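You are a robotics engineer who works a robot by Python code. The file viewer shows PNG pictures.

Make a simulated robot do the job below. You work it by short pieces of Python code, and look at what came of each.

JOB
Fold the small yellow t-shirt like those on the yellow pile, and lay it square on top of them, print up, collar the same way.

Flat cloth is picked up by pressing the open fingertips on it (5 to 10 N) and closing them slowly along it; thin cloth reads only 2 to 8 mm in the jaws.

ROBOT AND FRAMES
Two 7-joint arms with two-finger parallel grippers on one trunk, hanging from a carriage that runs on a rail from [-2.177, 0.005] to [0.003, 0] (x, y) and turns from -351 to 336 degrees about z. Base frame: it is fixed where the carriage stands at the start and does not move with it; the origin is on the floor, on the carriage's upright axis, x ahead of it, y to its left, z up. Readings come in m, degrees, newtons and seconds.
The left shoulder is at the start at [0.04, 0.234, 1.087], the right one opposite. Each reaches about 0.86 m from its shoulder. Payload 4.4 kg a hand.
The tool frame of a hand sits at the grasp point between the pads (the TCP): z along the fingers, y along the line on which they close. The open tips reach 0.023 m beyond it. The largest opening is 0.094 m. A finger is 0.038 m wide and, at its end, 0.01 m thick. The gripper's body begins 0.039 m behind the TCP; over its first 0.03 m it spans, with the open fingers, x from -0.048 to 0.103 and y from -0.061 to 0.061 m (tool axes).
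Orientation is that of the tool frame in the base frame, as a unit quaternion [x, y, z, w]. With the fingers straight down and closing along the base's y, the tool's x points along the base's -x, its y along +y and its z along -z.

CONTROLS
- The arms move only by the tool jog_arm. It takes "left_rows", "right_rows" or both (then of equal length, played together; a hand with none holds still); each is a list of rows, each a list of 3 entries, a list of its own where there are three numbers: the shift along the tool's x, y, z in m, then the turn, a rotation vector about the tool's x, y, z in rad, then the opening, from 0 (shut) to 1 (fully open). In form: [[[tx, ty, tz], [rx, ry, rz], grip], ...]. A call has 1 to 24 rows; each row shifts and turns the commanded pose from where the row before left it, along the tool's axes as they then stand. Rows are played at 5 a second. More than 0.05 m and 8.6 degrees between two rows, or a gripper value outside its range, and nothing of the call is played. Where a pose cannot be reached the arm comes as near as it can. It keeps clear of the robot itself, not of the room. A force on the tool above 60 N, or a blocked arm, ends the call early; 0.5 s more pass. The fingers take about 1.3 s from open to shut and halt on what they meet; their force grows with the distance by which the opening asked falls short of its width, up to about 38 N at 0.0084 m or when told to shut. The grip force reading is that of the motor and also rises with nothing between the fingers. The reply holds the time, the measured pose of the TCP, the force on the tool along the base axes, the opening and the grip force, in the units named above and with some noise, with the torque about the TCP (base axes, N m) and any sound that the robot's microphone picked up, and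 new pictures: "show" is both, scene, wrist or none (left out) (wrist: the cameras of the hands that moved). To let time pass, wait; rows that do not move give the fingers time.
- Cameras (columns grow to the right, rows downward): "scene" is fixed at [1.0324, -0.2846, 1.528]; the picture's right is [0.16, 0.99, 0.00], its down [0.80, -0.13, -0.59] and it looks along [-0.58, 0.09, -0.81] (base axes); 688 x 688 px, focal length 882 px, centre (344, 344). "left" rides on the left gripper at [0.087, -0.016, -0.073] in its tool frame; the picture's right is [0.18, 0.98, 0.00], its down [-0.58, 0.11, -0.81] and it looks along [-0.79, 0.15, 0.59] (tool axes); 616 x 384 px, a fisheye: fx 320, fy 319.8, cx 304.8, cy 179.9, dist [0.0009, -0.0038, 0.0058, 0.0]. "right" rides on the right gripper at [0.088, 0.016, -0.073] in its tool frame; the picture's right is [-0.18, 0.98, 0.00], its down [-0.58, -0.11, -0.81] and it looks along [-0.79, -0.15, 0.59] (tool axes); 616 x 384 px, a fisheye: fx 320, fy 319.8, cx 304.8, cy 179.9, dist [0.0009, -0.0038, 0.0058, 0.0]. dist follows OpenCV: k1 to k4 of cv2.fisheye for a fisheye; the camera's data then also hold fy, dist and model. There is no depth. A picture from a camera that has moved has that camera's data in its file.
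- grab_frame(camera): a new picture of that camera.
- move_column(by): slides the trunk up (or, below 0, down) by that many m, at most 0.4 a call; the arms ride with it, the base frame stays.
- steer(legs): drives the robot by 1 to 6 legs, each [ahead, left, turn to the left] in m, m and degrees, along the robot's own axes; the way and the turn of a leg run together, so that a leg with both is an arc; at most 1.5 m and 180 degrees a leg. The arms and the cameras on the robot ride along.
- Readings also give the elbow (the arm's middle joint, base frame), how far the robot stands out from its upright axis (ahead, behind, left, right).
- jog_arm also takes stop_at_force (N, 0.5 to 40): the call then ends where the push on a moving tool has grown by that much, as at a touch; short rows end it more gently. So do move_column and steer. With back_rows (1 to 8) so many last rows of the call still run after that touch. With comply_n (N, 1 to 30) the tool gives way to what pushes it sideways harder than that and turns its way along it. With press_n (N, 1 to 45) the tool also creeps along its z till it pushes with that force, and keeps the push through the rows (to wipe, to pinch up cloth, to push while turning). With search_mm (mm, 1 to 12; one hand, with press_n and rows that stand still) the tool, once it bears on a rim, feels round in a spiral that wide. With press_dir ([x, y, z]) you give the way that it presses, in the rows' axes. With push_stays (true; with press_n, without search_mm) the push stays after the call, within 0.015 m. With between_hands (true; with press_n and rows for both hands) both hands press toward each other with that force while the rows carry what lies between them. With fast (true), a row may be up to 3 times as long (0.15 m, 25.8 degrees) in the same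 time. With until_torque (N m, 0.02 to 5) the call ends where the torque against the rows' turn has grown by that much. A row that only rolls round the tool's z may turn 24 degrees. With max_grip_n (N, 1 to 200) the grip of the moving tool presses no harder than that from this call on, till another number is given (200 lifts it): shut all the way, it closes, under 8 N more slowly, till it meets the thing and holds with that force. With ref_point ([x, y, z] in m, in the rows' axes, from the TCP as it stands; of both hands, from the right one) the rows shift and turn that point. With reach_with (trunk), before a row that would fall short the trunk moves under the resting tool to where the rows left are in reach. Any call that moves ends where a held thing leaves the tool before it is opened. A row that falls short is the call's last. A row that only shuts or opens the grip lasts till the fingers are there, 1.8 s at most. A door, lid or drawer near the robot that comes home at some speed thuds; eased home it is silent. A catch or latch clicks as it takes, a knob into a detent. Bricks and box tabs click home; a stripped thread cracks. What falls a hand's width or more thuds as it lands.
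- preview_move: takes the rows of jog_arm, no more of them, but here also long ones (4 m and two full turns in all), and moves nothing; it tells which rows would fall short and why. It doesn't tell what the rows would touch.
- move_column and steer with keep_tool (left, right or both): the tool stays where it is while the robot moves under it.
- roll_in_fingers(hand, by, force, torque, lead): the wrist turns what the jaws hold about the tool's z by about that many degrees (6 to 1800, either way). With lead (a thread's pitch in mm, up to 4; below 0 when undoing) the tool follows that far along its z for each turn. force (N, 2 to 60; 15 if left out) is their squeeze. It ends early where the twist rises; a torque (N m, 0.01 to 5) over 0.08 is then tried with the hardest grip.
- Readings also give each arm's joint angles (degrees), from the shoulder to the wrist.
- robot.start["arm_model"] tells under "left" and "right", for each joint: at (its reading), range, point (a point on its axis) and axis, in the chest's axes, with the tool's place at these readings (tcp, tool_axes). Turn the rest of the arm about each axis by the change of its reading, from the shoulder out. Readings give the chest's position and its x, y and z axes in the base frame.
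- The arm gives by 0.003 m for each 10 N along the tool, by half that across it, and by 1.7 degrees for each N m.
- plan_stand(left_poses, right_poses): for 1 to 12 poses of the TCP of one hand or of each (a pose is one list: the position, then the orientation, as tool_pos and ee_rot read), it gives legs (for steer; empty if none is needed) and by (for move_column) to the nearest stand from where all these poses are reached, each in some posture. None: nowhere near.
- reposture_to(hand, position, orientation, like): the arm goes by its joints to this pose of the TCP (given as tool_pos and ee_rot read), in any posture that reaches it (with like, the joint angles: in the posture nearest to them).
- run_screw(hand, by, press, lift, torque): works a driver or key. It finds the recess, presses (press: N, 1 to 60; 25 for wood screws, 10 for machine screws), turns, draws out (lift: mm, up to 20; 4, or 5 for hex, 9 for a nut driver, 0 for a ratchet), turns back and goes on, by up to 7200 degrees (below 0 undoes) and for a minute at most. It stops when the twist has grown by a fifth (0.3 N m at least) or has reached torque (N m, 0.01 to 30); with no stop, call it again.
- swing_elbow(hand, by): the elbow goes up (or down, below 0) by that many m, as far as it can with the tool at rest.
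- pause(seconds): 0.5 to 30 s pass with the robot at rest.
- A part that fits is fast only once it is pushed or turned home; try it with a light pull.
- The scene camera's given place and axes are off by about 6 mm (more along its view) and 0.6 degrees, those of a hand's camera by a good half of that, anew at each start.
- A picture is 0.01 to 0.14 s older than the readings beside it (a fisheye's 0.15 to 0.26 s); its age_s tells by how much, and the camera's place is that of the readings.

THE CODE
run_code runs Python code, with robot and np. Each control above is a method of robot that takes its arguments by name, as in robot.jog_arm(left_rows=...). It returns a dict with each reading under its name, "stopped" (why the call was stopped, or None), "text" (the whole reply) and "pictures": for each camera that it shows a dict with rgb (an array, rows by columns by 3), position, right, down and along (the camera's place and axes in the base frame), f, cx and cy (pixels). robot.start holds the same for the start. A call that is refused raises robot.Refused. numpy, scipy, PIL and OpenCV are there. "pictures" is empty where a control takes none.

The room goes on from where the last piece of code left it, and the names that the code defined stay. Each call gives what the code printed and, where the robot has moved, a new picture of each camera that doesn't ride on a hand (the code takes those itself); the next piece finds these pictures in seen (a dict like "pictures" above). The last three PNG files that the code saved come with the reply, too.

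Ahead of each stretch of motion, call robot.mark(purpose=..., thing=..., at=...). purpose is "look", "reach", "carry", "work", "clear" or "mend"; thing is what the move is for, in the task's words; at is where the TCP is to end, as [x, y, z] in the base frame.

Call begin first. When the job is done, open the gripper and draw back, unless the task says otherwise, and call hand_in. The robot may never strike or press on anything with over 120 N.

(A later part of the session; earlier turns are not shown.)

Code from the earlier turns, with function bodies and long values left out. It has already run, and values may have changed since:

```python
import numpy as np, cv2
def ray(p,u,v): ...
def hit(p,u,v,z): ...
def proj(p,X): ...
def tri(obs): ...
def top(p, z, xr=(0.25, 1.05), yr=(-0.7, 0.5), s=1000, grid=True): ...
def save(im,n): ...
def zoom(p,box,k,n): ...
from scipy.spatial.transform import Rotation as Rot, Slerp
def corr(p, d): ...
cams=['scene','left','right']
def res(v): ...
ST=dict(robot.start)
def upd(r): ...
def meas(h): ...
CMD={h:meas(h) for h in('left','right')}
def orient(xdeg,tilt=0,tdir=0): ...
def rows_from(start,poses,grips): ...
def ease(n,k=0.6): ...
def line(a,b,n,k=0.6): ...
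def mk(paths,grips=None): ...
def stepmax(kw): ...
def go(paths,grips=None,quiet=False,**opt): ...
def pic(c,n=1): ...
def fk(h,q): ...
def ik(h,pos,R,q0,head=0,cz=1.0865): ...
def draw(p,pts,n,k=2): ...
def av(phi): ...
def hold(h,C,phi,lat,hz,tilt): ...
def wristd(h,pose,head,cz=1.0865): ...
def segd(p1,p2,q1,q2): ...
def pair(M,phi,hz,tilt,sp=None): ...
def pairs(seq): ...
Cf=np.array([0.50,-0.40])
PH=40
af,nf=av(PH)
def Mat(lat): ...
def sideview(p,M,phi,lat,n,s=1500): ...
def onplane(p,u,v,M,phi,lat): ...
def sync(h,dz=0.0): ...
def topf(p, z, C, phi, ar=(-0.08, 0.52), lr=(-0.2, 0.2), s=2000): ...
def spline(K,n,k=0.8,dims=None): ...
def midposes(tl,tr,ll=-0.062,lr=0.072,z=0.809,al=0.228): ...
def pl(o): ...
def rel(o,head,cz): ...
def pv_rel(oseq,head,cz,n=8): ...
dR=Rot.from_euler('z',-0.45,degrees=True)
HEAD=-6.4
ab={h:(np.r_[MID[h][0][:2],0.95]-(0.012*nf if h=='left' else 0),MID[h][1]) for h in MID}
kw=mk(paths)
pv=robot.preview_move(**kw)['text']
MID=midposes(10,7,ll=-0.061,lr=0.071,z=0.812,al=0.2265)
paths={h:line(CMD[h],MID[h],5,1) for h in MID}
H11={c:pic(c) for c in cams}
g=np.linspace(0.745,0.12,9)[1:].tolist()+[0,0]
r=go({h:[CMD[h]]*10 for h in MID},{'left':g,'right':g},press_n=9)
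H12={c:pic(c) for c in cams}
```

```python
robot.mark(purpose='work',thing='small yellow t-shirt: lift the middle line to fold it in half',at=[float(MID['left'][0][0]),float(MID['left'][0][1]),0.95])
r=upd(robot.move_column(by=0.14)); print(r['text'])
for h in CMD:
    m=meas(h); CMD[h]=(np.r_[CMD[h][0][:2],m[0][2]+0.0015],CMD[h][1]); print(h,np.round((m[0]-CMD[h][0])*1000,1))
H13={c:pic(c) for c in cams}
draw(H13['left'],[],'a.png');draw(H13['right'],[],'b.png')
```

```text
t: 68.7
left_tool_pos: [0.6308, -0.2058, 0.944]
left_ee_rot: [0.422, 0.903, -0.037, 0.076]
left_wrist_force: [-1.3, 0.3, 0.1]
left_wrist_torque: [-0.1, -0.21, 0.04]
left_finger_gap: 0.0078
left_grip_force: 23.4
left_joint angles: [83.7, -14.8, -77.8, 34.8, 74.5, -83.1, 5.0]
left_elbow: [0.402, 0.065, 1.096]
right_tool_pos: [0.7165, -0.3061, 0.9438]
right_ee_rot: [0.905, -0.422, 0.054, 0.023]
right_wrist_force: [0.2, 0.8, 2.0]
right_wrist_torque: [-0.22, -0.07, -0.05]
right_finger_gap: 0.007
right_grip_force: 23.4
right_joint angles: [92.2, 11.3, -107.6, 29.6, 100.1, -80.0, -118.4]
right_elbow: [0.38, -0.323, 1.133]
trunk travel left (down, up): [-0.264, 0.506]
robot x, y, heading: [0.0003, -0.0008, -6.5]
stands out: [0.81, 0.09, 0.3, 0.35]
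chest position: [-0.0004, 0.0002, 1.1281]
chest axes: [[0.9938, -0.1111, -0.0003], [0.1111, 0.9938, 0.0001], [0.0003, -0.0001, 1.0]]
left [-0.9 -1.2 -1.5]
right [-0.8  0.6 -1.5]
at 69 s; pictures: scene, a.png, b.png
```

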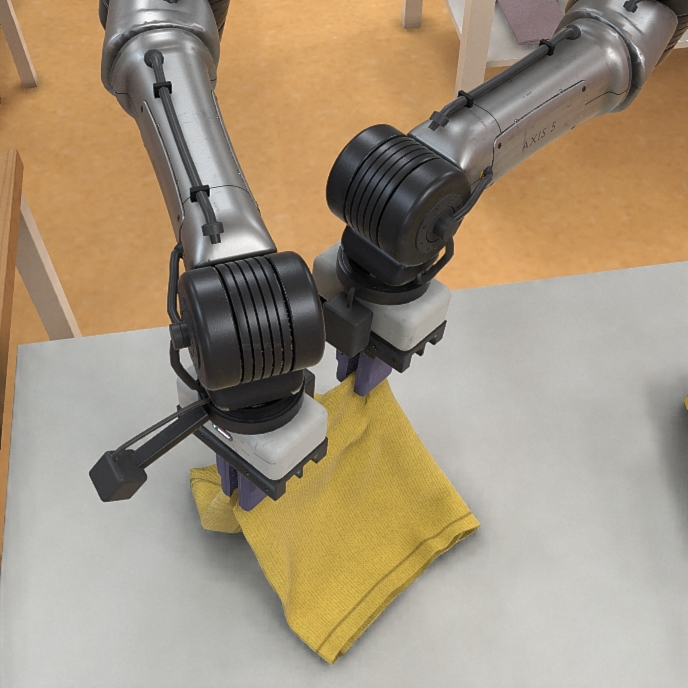

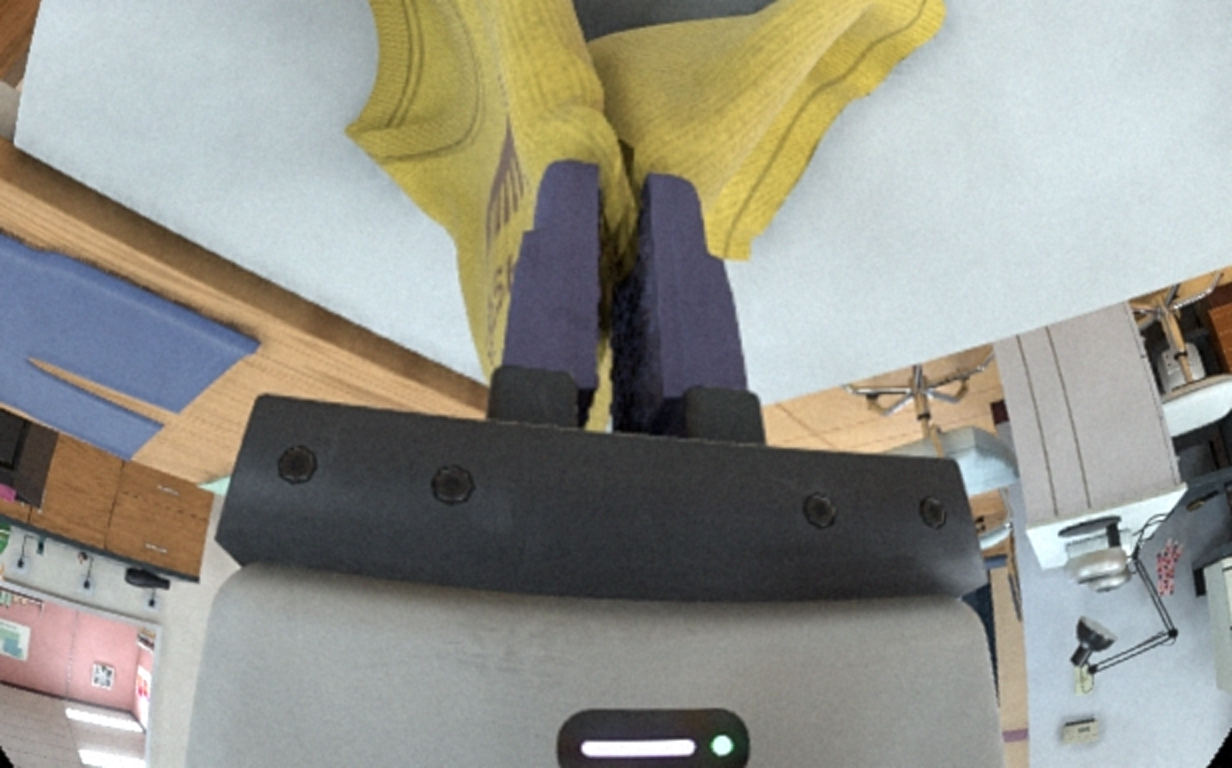

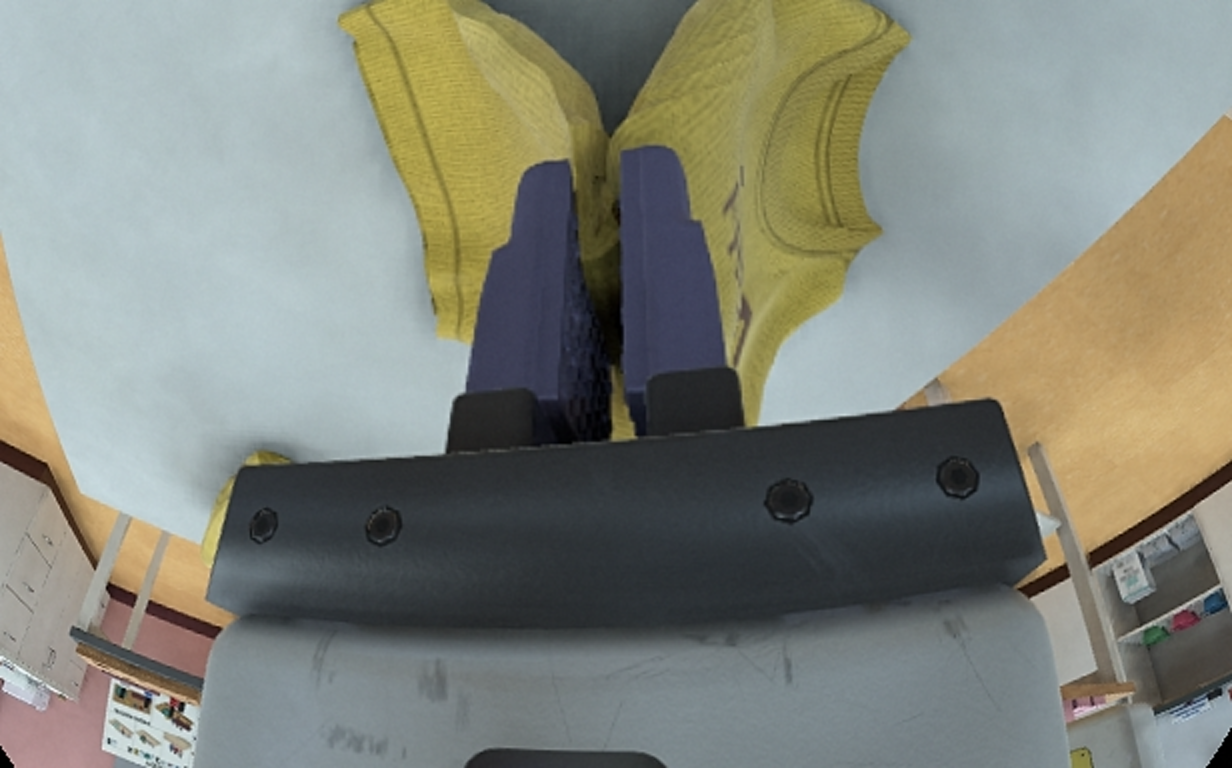

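```python
def frame_of(phi):
    M=(CMD['left'][0]+CMD['right'][0])/2; Rz=Rot.from_euler('z',phi,degrees=True)
    return M,{h:(Rz.inv().apply(CMD[h][0]-M),Rz.inv()*CMD[h][1]) for h in CMD}
Mh,OFF=frame_of(PH); print(Mh,{h:np.round(OFF[h][0],4) for h in OFF})
def body(x,y,z,phi,pitch=0):
    # pitch>0: fingers lean to point along +a
    Rz=Rot.from_euler('z',phi,degrees=True)*Rot.from_euler('y',-pitch,degrees=True)
    return {h:(np.array([x,y,z])+Rz.apply(OFF[h][0]),Rz*OFF[h][1]) for h in OFF}
def bodies(seq):
    ps=[body(*s) for s in seq]; return {h:[p[h] for p in ps] for h in OFF}
K=np.array([[*Mh,40],[Mh[0]-0.008,Mh[1]+0.002,0.99,40],[Mh[0]-0.035,Mh[1]+0.012,1.035,36],[0.55,-0.19,1.05,18],[0.46,-0.135,1.045,3],[0.43,-0.125,1.035,0]])
seq=spline(K,24,0.8,dims=[0,1,2])
paths=bodies(seq); kw=mk(paths); print(stepmax(kw)); pv=robot.preview_move(**kw)['text']; print(pv)
if pv.startswith('every row'):
    robot.mark(purpose='work',thing='small yellow t-shirt: fold in half and bring to the near table edge',at=[float(v) for v in paths['left'][-1][0]])
    r=go(paths)
    H14={c:pic(c) for c in cams}
    draw(H14['left'],[],'a.png');draw(H14['right'],[],'b.png')
```

```text
[ 0.67453852 -0.25563546  0.9454    ] {'left': array([0.    , 0.0666, 0.0001]), 'right': array([-0.    , -0.0666, -0.0001])}
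{'left_rows': (np.float64(0.0207), np.float64(4.0), 24), 'right_rows': (np.float64(0.0255), np.float64(4.0), 24)}
every row is in reach
t: 74.0
left_tool_pos: [0.4292, -0.06, 1.0355]
left_ee_rot: [0.703, 0.706, -0.062, 0.059]
left_wrist_force: [-0.4, -0.7, 1.7]
left_wrist_torque: [0.16, 0.03, 0.35]
left_finger_gap: 0.0074
left_grip_force: 21.3
left_joint angles: [82.6, 18.2, -70.0, 110.2, 88.5, -99.3, 6.9]
left_elbow: [0.437, 0.277, 1.09]
right_tool_pos: [0.4282, -0.1932, 1.0337]
right_ee_rot: [0.707, -0.705, 0.041, 0.04]
right_wrist_force: [2.3, 3.3, 1.8]
right_wrist_torque: [-0.42, 0.15, -0.03]
right_finger_gap: 0.0069
right_grip_force: 23.3
right_joint angles: [116.5, 35.2, -110.7, 116.3, 105.0, -82.9, -21.0]
right_elbow: [0.284, -0.461, 1.26]
left joints allow a turn about the tool's z of: [170.0, -140.0]
right joints allow a turn about the tool's z of: [210.0, -150.0]
trunk travel left (down, up): [-0.264, 0.506]
robot x, y, heading: [0.0003, -0.0008, -6.5]
stands out: [0.5, 0.09, 0.39, 0.5]
chest position: [-0.0002, 0.0, 1.1259]
chest axes: [[0.9938, -0.1111, -0.0002], [0.1111, 0.9938, -0.0001], [0.0002, 0.0001, 1.0]]
left off aim mm [-0.8 -1.6  0.4] deg 0.39
right off aim mm [-1.8 -1.6 -1.2] deg 0.47
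at 75 s; pictures: scene, a.png, b.png
```

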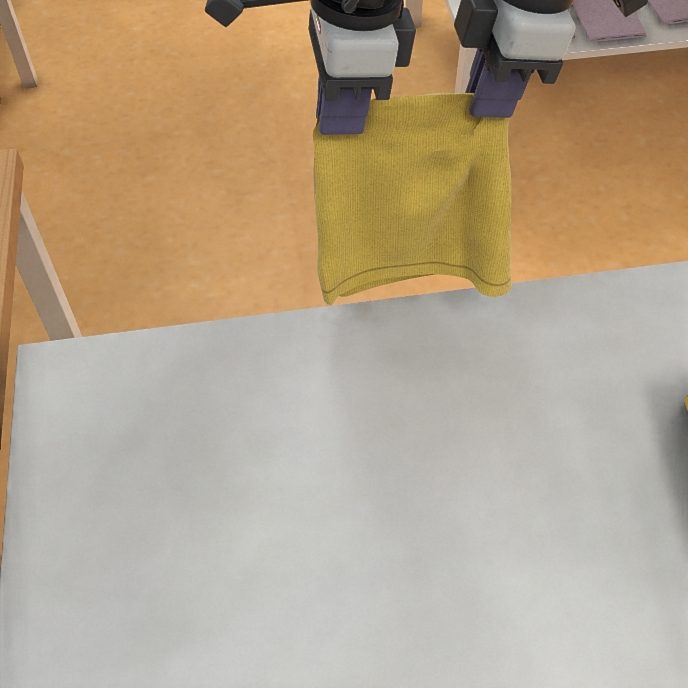

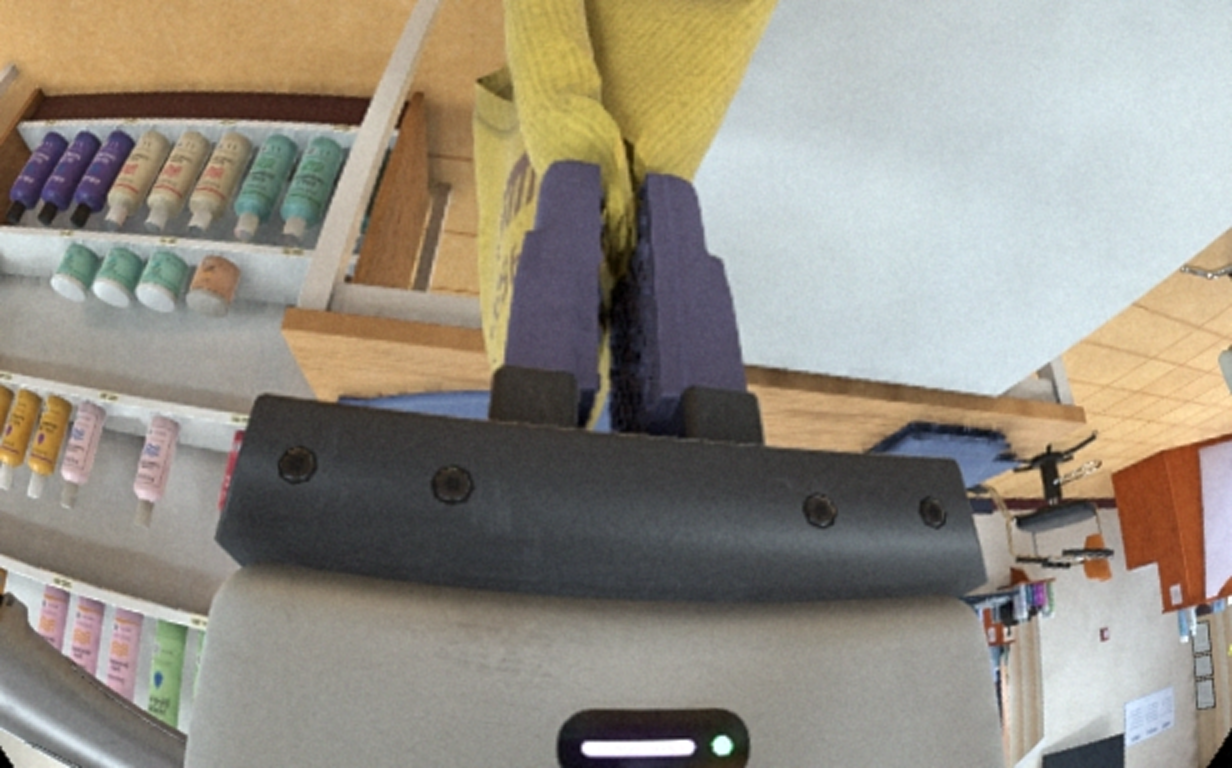

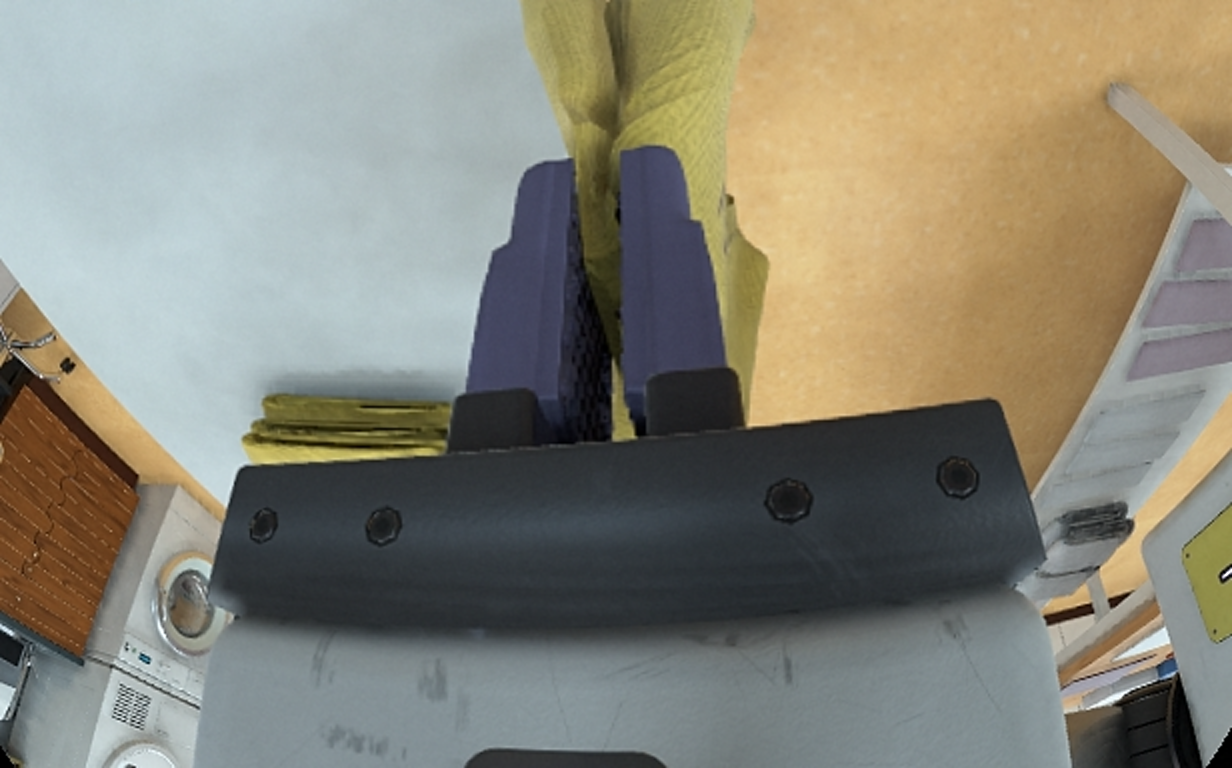

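```python
y0=-0.125
K=np.array([[0.43,y0,1.035,0,0],[0.402,y0,1.005,0,0],[0.400,y0,0.968,0,0],[0.435,y0,0.953,0,-2],[0.49,y0,0.915,0,-10],[0.545,y0,0.862,0,-19],[0.580,y0,0.832,0,-24],[0.598,y0,0.825,0,-25]])
seq=spline(K,24,0.6,dims=[0,1,2])
paths=bodies(seq); kw=mk(paths); print(stepmax(kw)); pv=robot.preview_move(**kw)['text']; print(pv)
if pv.startswith('every row'):
    robot.mark(purpose='work',thing='small yellow t-shirt: lay it down folded in half, print up',at=[float(v) for v in paths['left'][-1][0]])
    r=go(paths)
    H15={c:pic(c,2) for c in cams}
    draw(H15['left'],[],'a.png');draw(H15['right'],[],'b.png')
```

```text
{'left_rows': (np.float64(0.0205), np.float64(2.4), 24), 'right_rows': (np.float64(0.0205), np.float64(2.4), 24)}
every row is in reach
t: 80.4
left_tool_pos: [0.5957, -0.059, 0.8256]
left_ee_rot: [0.673, 0.702, -0.212, -0.095]
left_wrist_force: [-2.5, -3.0, 0.8]
left_wrist_torque: [0.18, -0.28, -0.1]
left_finger_gap: 0.0071
left_grip_force: 20.8
left_joint angles: [70.3, 3.7, -74.9, 45.3, 91.6, -95.6, -41.0]
left_elbow: [0.419, 0.183, 1.008]
right_tool_pos: [0.5968, -0.1914, 0.8247]
right_ee_rot: [0.701, -0.678, -0.11, 0.192]
right_wrist_force: [-2.4, 1.4, 1.3]
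right_wrist_torque: [-0.23, -0.37, -0.04]
right_finger_gap: 0.0069
right_grip_force: 23.3
right_joint angles: [85.0, 7.0, -114.7, 44.4, 110.8, -93.9, -63.4]
right_elbow: [0.382, -0.296, 1.08]
left joints allow a turn about the tool's z of: [130.0, -150.0]
right joints allow a turn about the tool's z of: [240.0, -110.0]
trunk travel left (down, up): [-0.264, 0.506]
robot x, y, heading: [0.0003, -0.0008, -6.5]
stands out: [0.74, 0.09, 0.31, 0.34]
chest position: [-0.0001, 0.0, 1.1263]
chest axes: [[0.9938, -0.1111, -0.0001], [0.1111, 0.9938, -0.0001], [0.0001, 0.0001, 1.0]]
left off aim mm [-2.3 -0.6  0.5] deg 0.37
right off aim mm [-1.2  0.2 -0.2] deg 0.49
at 82 s; pictures: scene, a.png, b.png
```

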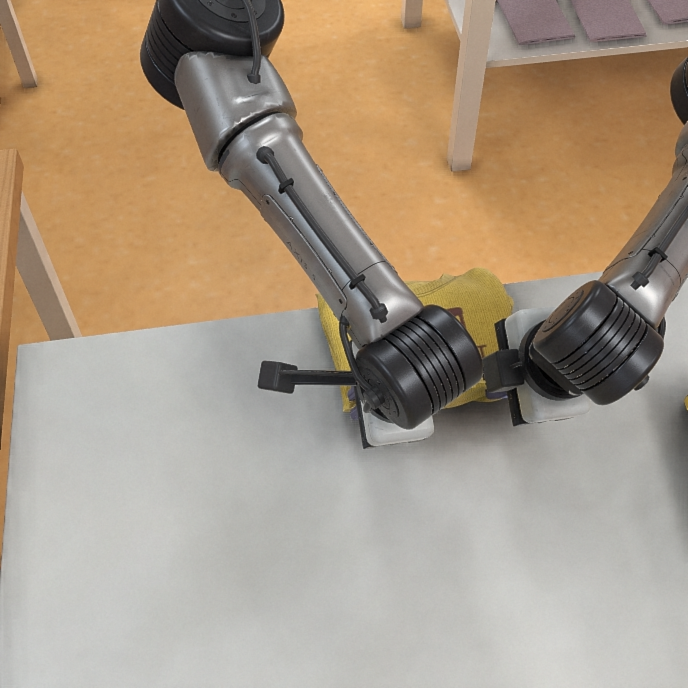

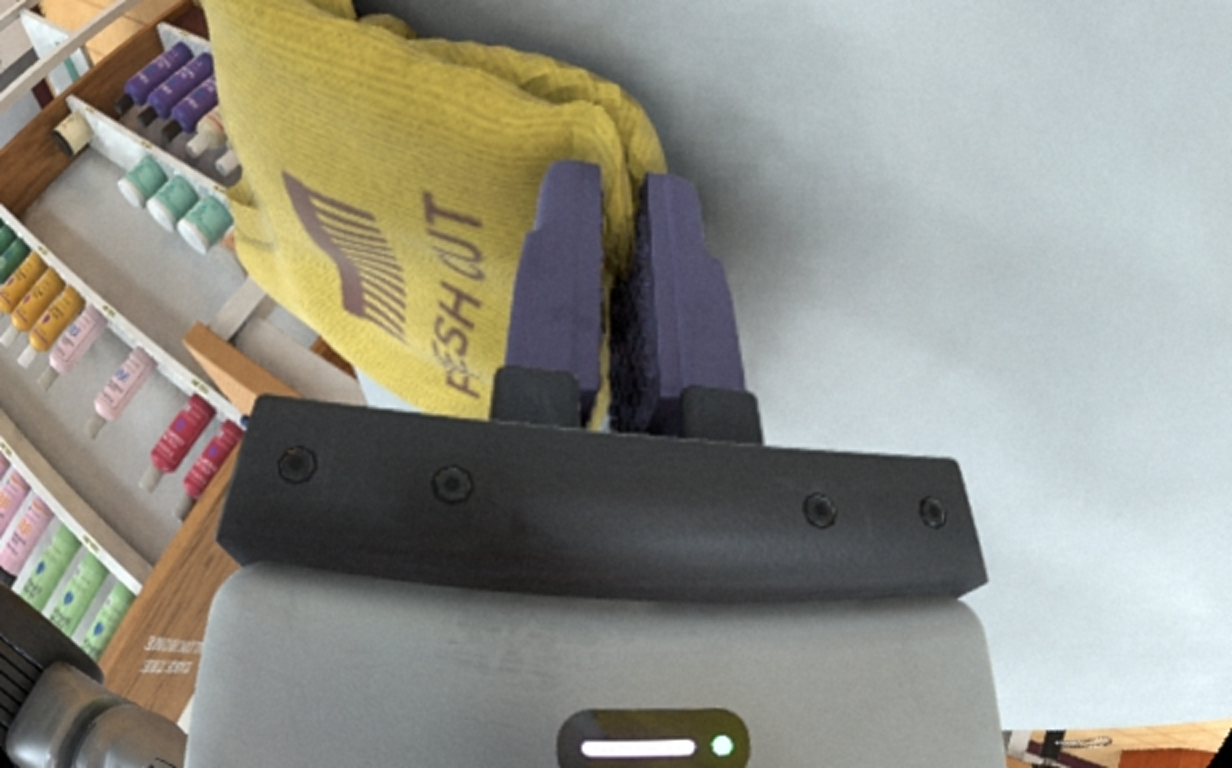

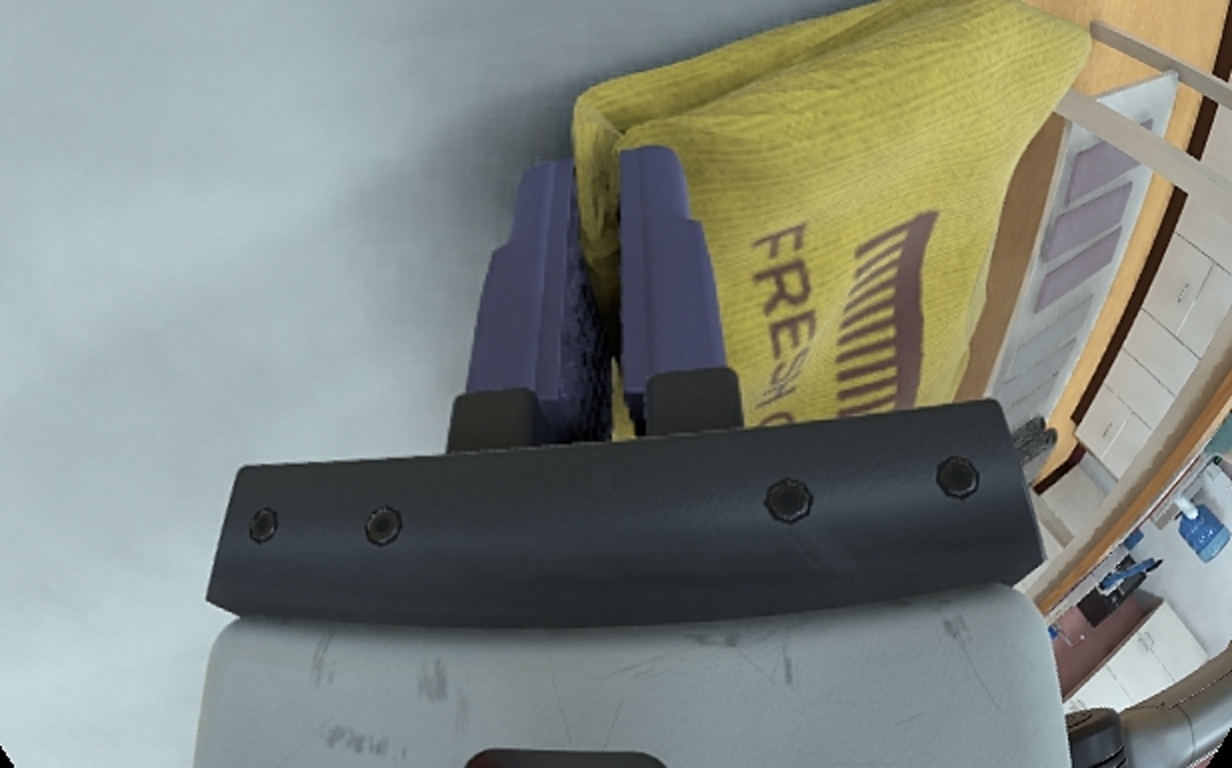

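```python
H15={c:pic(c,3) for c in cams}
zoom(H15['scene'],(290,240,560,450),4,'a.png')
save(top(H15['scene'],0.80,xr=(0.35,0.68),yr=(-0.30,0.05),s=2800),'b.png')
# table edge from the scene picture at the touched height
for uv in[(60,340),(200,323),(300,311),(540,281),(590,275)]: print(uv,np.round(hit(H15['scene'],*uv,0.780),4))
```

```text
(60, 340) [ 0.4481 -0.4955  0.78  ]
(200, 323) [ 0.4492 -0.3494  0.78  ]
(300, 311) [ 0.4503 -0.2426  0.78  ]
(540, 281) [0.4512 0.0229 0.78  ]
(590, 275) [0.4517 0.0798 0.78  ]
at 82 s; pictures: a.png, b.png
```

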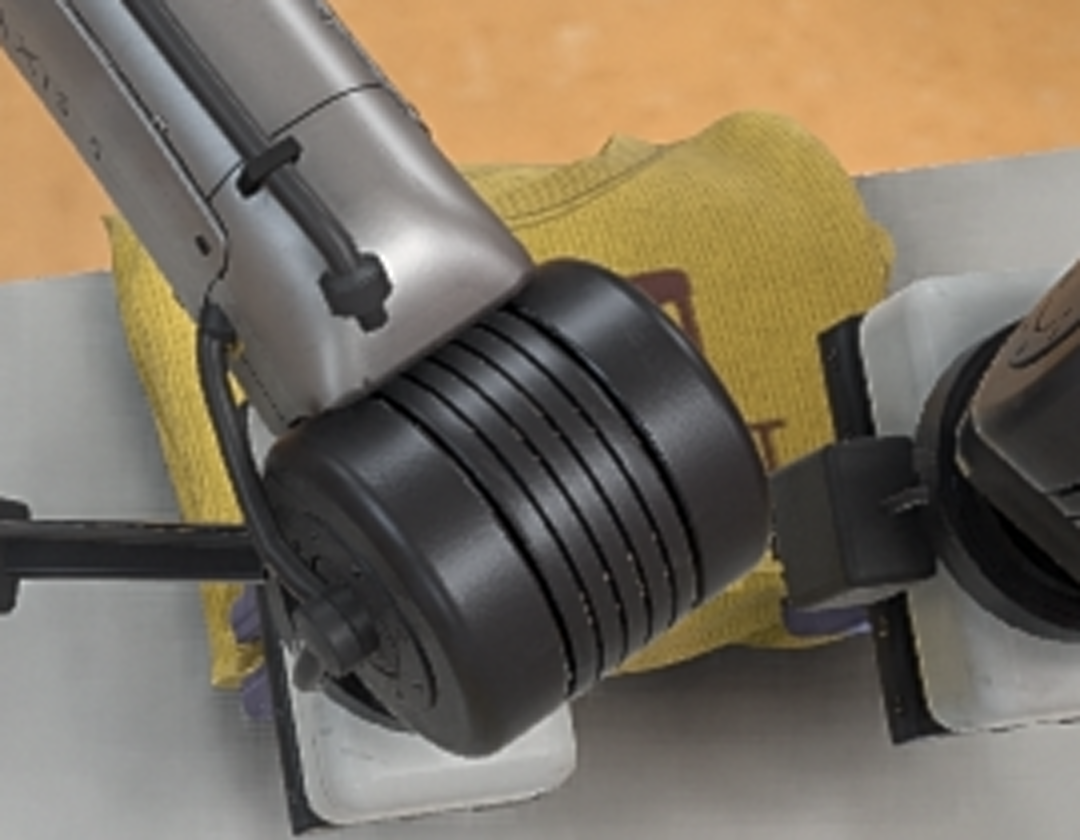

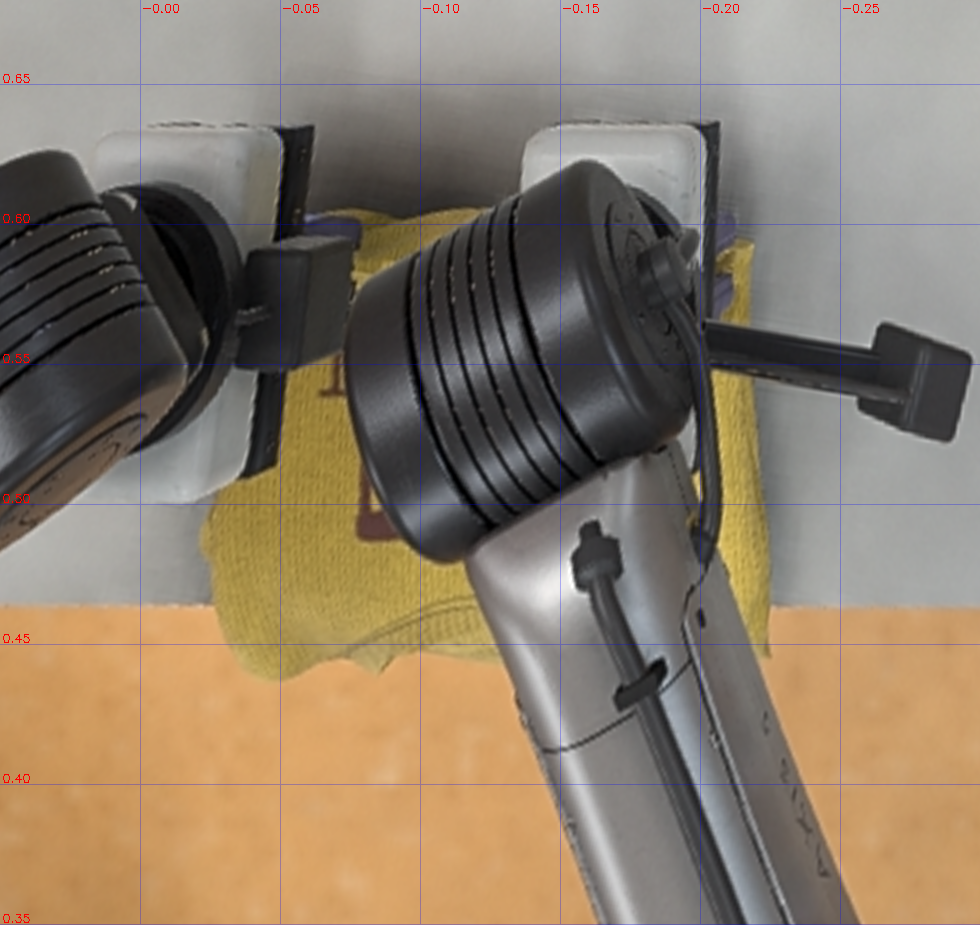

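```python
seq=[[0.604,y0,0.825,0,-24],[0.610,y0,0.825,0,-23],[0.610,y0,0.825,0,-23],[0.616,y0,0.831,0,-21],[0.625,y0,0.840,0,-18],[0.634,y0,0.851,0,-14],[0.638,y0,0.864,0,-9],[0.634,y0,0.880,0,-3],[0.62,y0,0.895,0,4],[0.60,y0,0.906,0,11],[0.575,y0,0.913,0,18],[0.555,y0,0.915,0,24]]
g=[0,0,0.3]+[0.3]*9
paths=bodies(seq)
# the hands part a little once they are empty
for h,sg in(('left',1),('right',-1)):
    paths[h]=[(p+[0,sg*0.008*np.clip((i-6)/5,0,1),0],R) for i,(p,R) in enumerate(paths[h])]
kw=mk(paths,{'left':g,'right':g}); print(stepmax(kw)); pv=robot.preview_move(**kw)['text']; print(pv)
if pv.startswith('every row'):
    robot.mark(purpose='clear',thing='small yellow t-shirt: let go of the half fold',at=[float(v) for v in paths['left'][-1][0]])
    r=go(paths,{'left':g,'right':g})
    H16={c:pic(c,2) for c in cams}
    draw(H16['left'],[],'a.png');draw(H16['right'],[],'b.png')
```

```text
{'left_rows': (np.float64(0.026), np.float64(7.0), 12), 'right_rows': (np.float64(0.026), np.float64(7.0), 12)}
every row is in reach
t: 85.6
left_tool_pos: [0.5542, -0.051, 0.9157]
left_ee_rot: [0.702, 0.677, 0.084, 0.206]
left_wrist_force: [1.1, -0.3, 0.5]
left_wrist_torque: [0.07, 0.14, -0.21]
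left_finger_gap: 0.0281
left_grip_force: 0.1
left_joint angles: [77.7, 21.7, -84.7, 100.6, 56.3, -80.2, -6.2]
left_elbow: [0.428, 0.299, 1.052]
right_tool_pos: [0.5545, -0.1998, 0.9144]
right_ee_rot: [-0.684, 0.697, -0.186, 0.107]
right_wrist_force: [1.3, 1.9, 3.5]
right_wrist_torque: [-0.36, 0.15, -0.11]
right_finger_gap: 0.0279
right_grip_force: 0.1
right_joint angles: [106.8, 27.9, -123.7, 103.9, 71.3, -60.1, -12.1]
right_elbow: [0.3279, -0.426, 1.209]
left joints allow a turn about the tool's z of: [180.0, -230.0]
right joints allow a turn about the tool's z of: [240.0, -160.0]
trunk travel left (down, up): [-0.264, 0.506]
robot x, y, heading: [0.0004, -0.0008, -6.5]
stands out: [0.61, 0.09, 0.41, 0.46]
chest position: [0.0005, 0.0001, 1.1261]
chest axes: [[0.9938, -0.1111, 0.0004], [0.1111, 0.9938, 0.0001], [-0.0004, 0.0, 1.0]]
left off aim mm [-0.8 -0.6  0.6] deg 0.28
right off aim mm [-0.5 -0.2 -0.5] deg 0.6
at 86 s; pictures: scene, a.png, b.png
```

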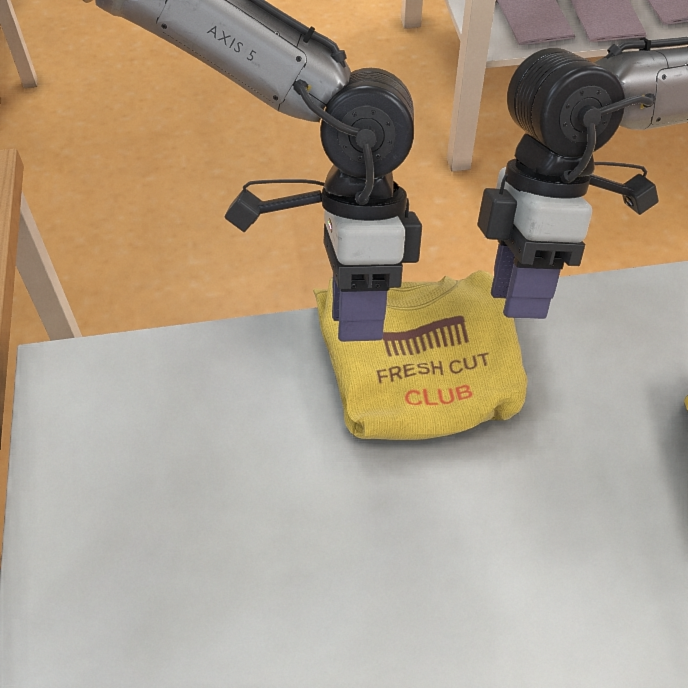

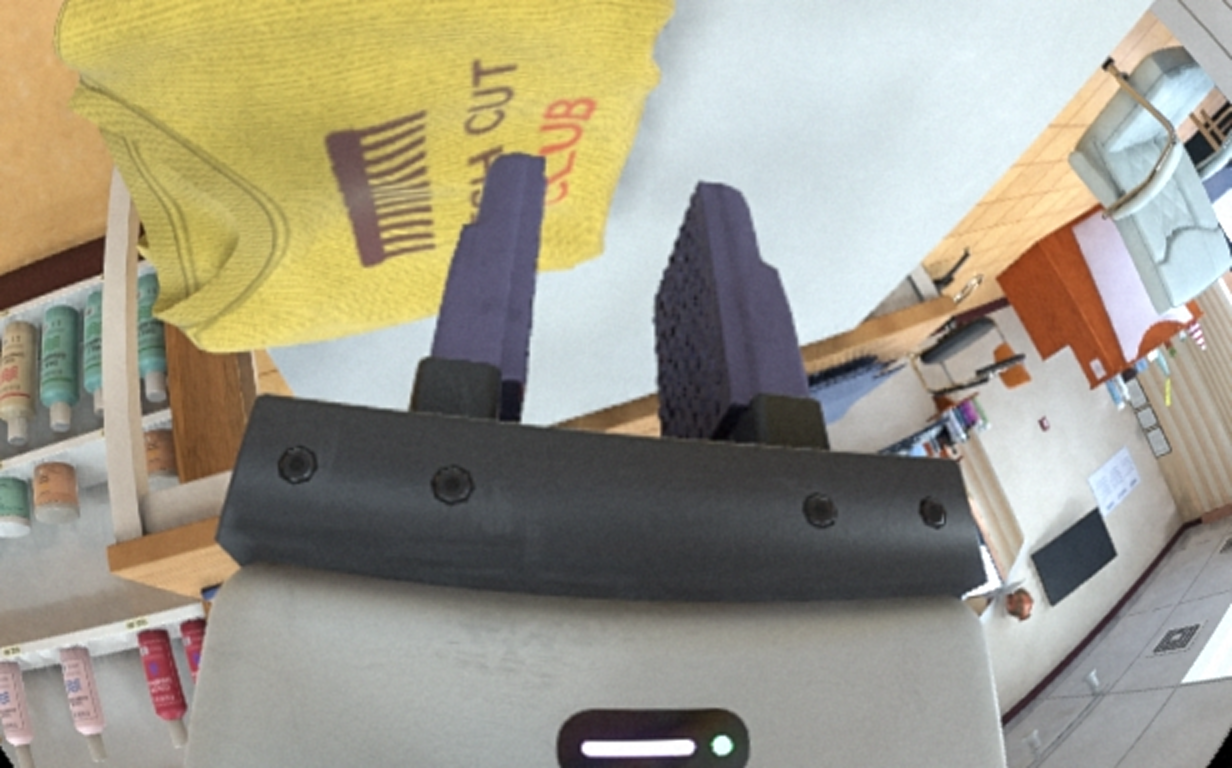

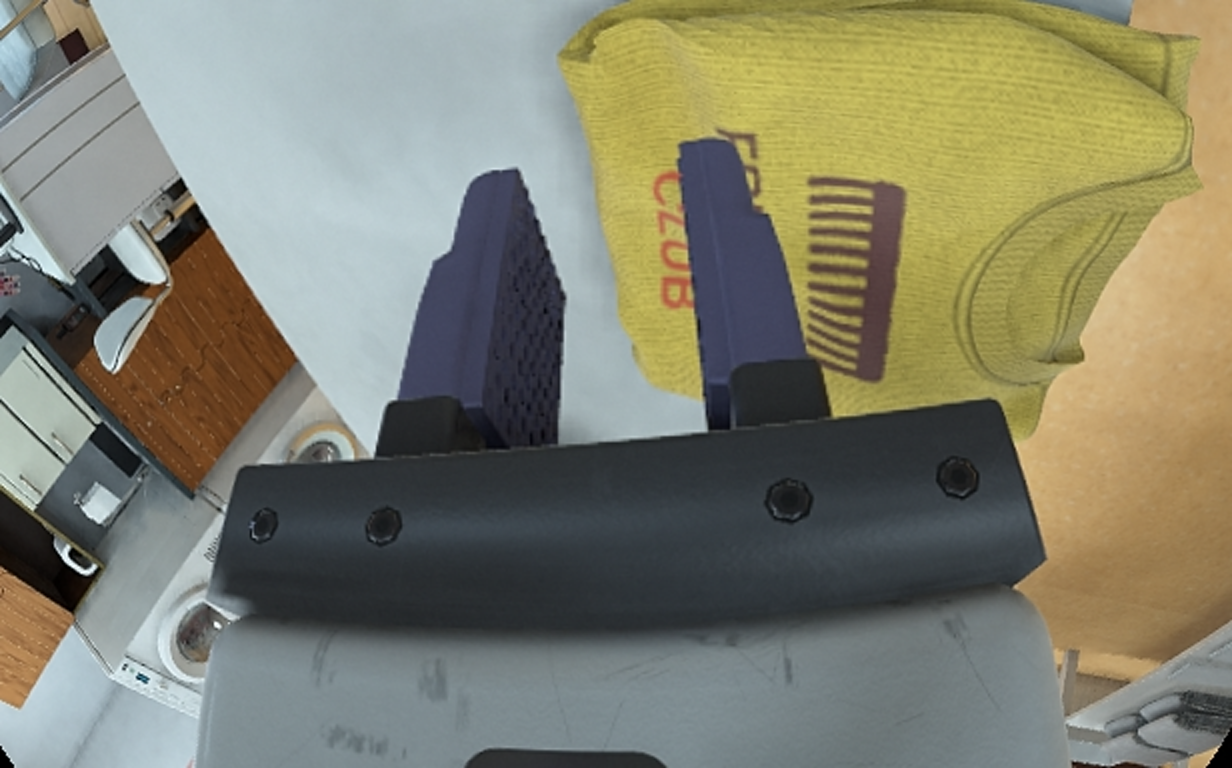

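```python
S,L,Rr=H16['scene'],H16['left'],H16['right']
def T(nm,*o):
    X,e=tri(list(o)); print(nm,np.round(X,4),[q.tolist() for q in e]); return X
T('hem corner right',(S,314,291),(Rr,599.5,19))
T('collar tip right',(L,80,156.5),(Rr,600,93))
T('collar tip left',(L,36,52),(Rr,541,178),(S,447,278))
T('comb top left',(L,163,67),(Rr,440,190),(S,464,316))
T('comb top right',(L,183,133),(Rr,452,93))
T('collar bottom',(L,143,112),(Rr,477,155))
T('fold corner right',(L,301,126),(Rr,279,28),(S,357,437))
T('B',(L,295,50),(Rr,331,153),(S,472,396))
save(top(S,0.80,xr=(0.38,0.68),yr=(-0.28,0.03),s=3000),'a.png')
save(top(Rr,0.80,xr=(0.38,0.68),yr=(-0.28,0.03),s=3000),'b.png')
save(top(L,0.80,xr=(0.38,0.68),yr=(-0.28,0.03),s=3000),'c.png')
print('edge by right cam',hit(Rr,565.5,8,0.780),' by left cam',hit(L,140,187,0.780))
```

```text
hem corner right [ 0.4166 -0.2232  0.7691] [[-0.2, 0.1], [0.1, 0.4]]
collar tip right [ 0.4136 -0.1832  0.7913] [[-2.0, 1.7], [-3.1, -1.8]]
collar tip left [ 0.4208 -0.0764  0.7691] [[-2.3, -1.0], [-2.7, 0.7], [-2.6, -0.3]]
comb top left [ 0.5103 -0.0831  0.8149] [[-2.2, -1.8], [-2.3, 1.4], [-2.1, -0.0]]
comb top right [ 0.5127 -0.1679  0.8075] [[-1.9, 0.5], [-2.4, -0.5]]
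collar bottom [ 0.4888 -0.1253  0.8114] [[-1.7, 0.7], [-1.7, -0.6]]
fold corner right [ 0.6265 -0.2072  0.8046] [[-0.9, 0.9], [-1.4, -4.3], [3.8, -0.5]]
B [ 0.6013 -0.0957  0.8092] [[1.7, -1.2], [0.5, 0.2], [-1.2, -0.6]]
edge by right cam [ 0.4449639  -0.22708066  0.78      ]  by left cam [ 0.44664643 -0.28961772  0.78      ]
at 86 s; pictures: a.png, b.png, c.png
```

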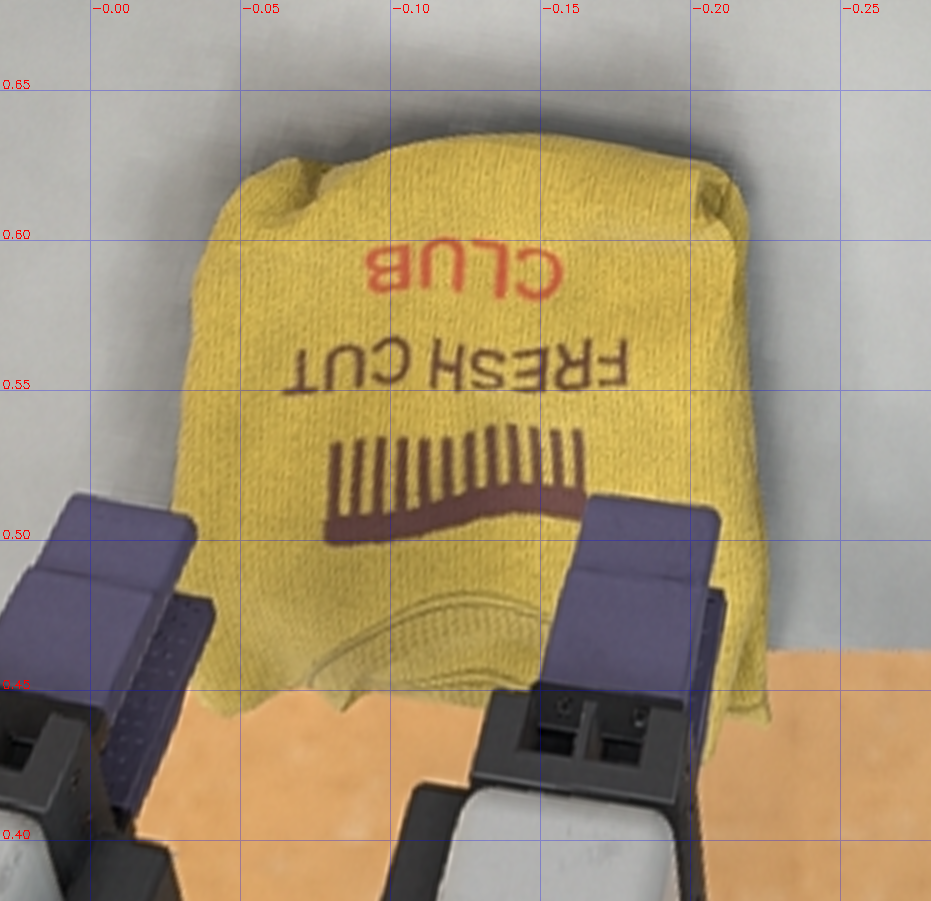

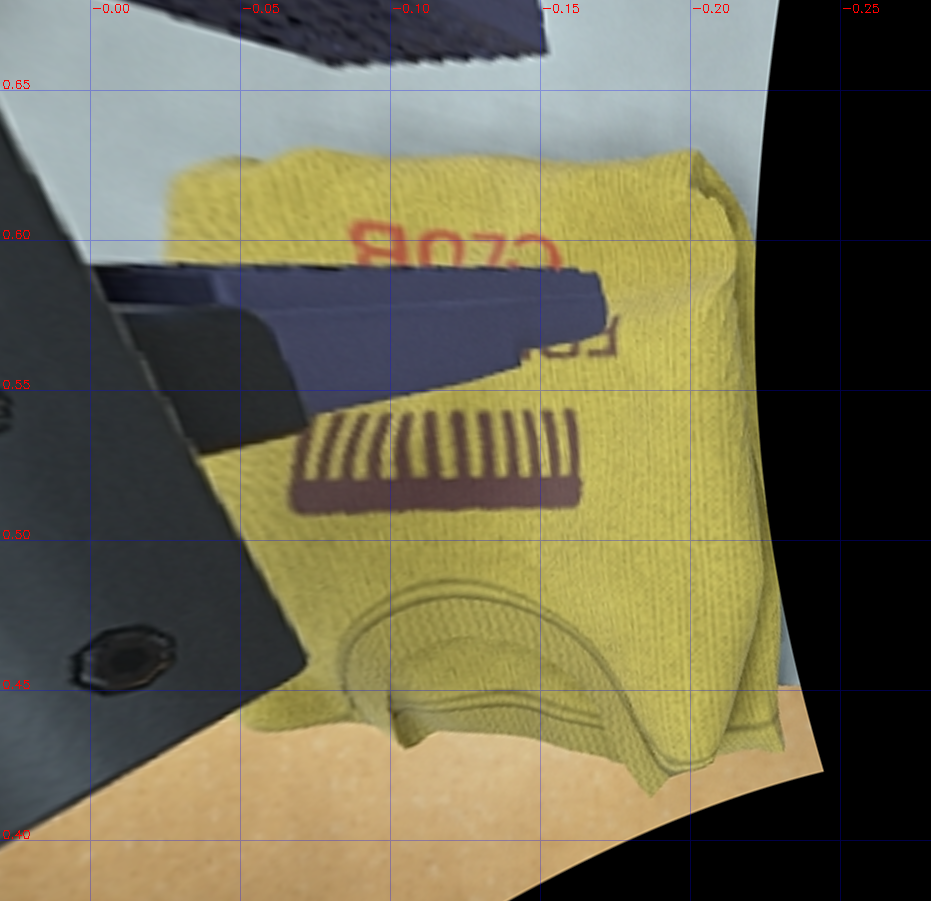

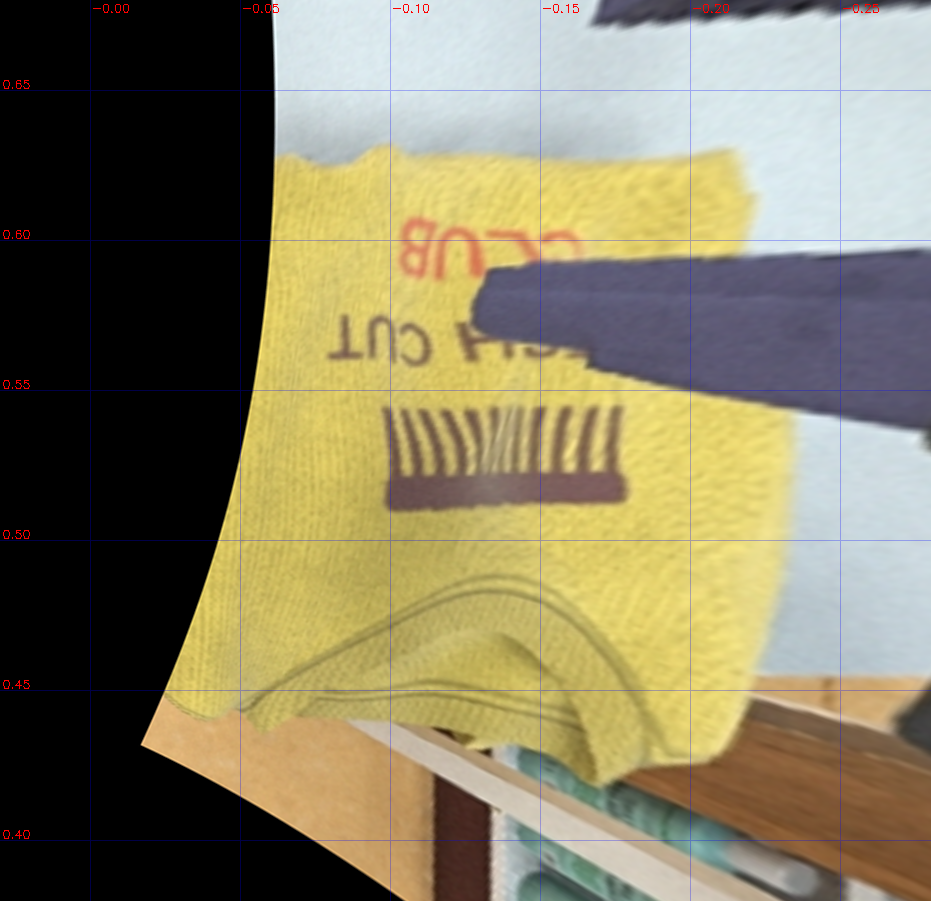

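```python
def edgepose(x,z,pitch,yl=-0.058,yr=-0.195):
    return {'left':(np.array([x,yl,z]),orient(90,pitch,0)),'right':(np.array([x,yr,z]),orient(-90,pitch,0))}
K=np.array([[0.555,0.915,24],[0.47,0.915,50],[0.39,0.878,78],[0.362,0.82,95],[0.365,0.775,103]])
sq=spline(np.c_[K[:,:2],K[:,2]/400],20,0.6); 
paths={h:[] for h in CMD}
for i,(x,z,pt) in enumerate(sq):
    e=edgepose(x,z,pt*400); w=1-min(1,(i+1)/12)
    e0=edgepose(*K[0])
    for h in CMD:
        dp=CMD[h][0]-e0[h][0]; dr=(e0[h][1].inv()*CMD[h][1]).as_rotvec()
        paths[h].append((e[h][0]+w*dp,e[h][1]*Rot.from_rotvec(w*dr)))
g=np.linspace(0.3,0.8,11)[1:].tolist()+[0.8]*10
kw=mk(paths,{'left':g,'right':g}); print(stepmax(kw)); pv=robot.preview_move(**kw)['text']; print(pv)
for h in CMD:
    q=ST[h+'_joint angles']
    for p in paths[h]: q,e,pts=ik(h,*p,q,HEAD,1.126)
    print(h,np.round(q),e,np.round(pts[3],3))
```

```text
{'left_rows': (np.float64(0.0196), np.float64(5.9), 20), 'right_rows': (np.float64(0.0196), np.float64(5.9), 20)}
every row is in reach
left [  68.  -13. -145.  101.   -6. -113.   50.] 0.12635977999999135 [0.376 0.087 0.967]
right [  61.   30. -137.  114.  -60. -113.   32.] 0.0001754089072234729 [ 0.275 -0.439  0.946]
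at 86 s; pictures: scene
```

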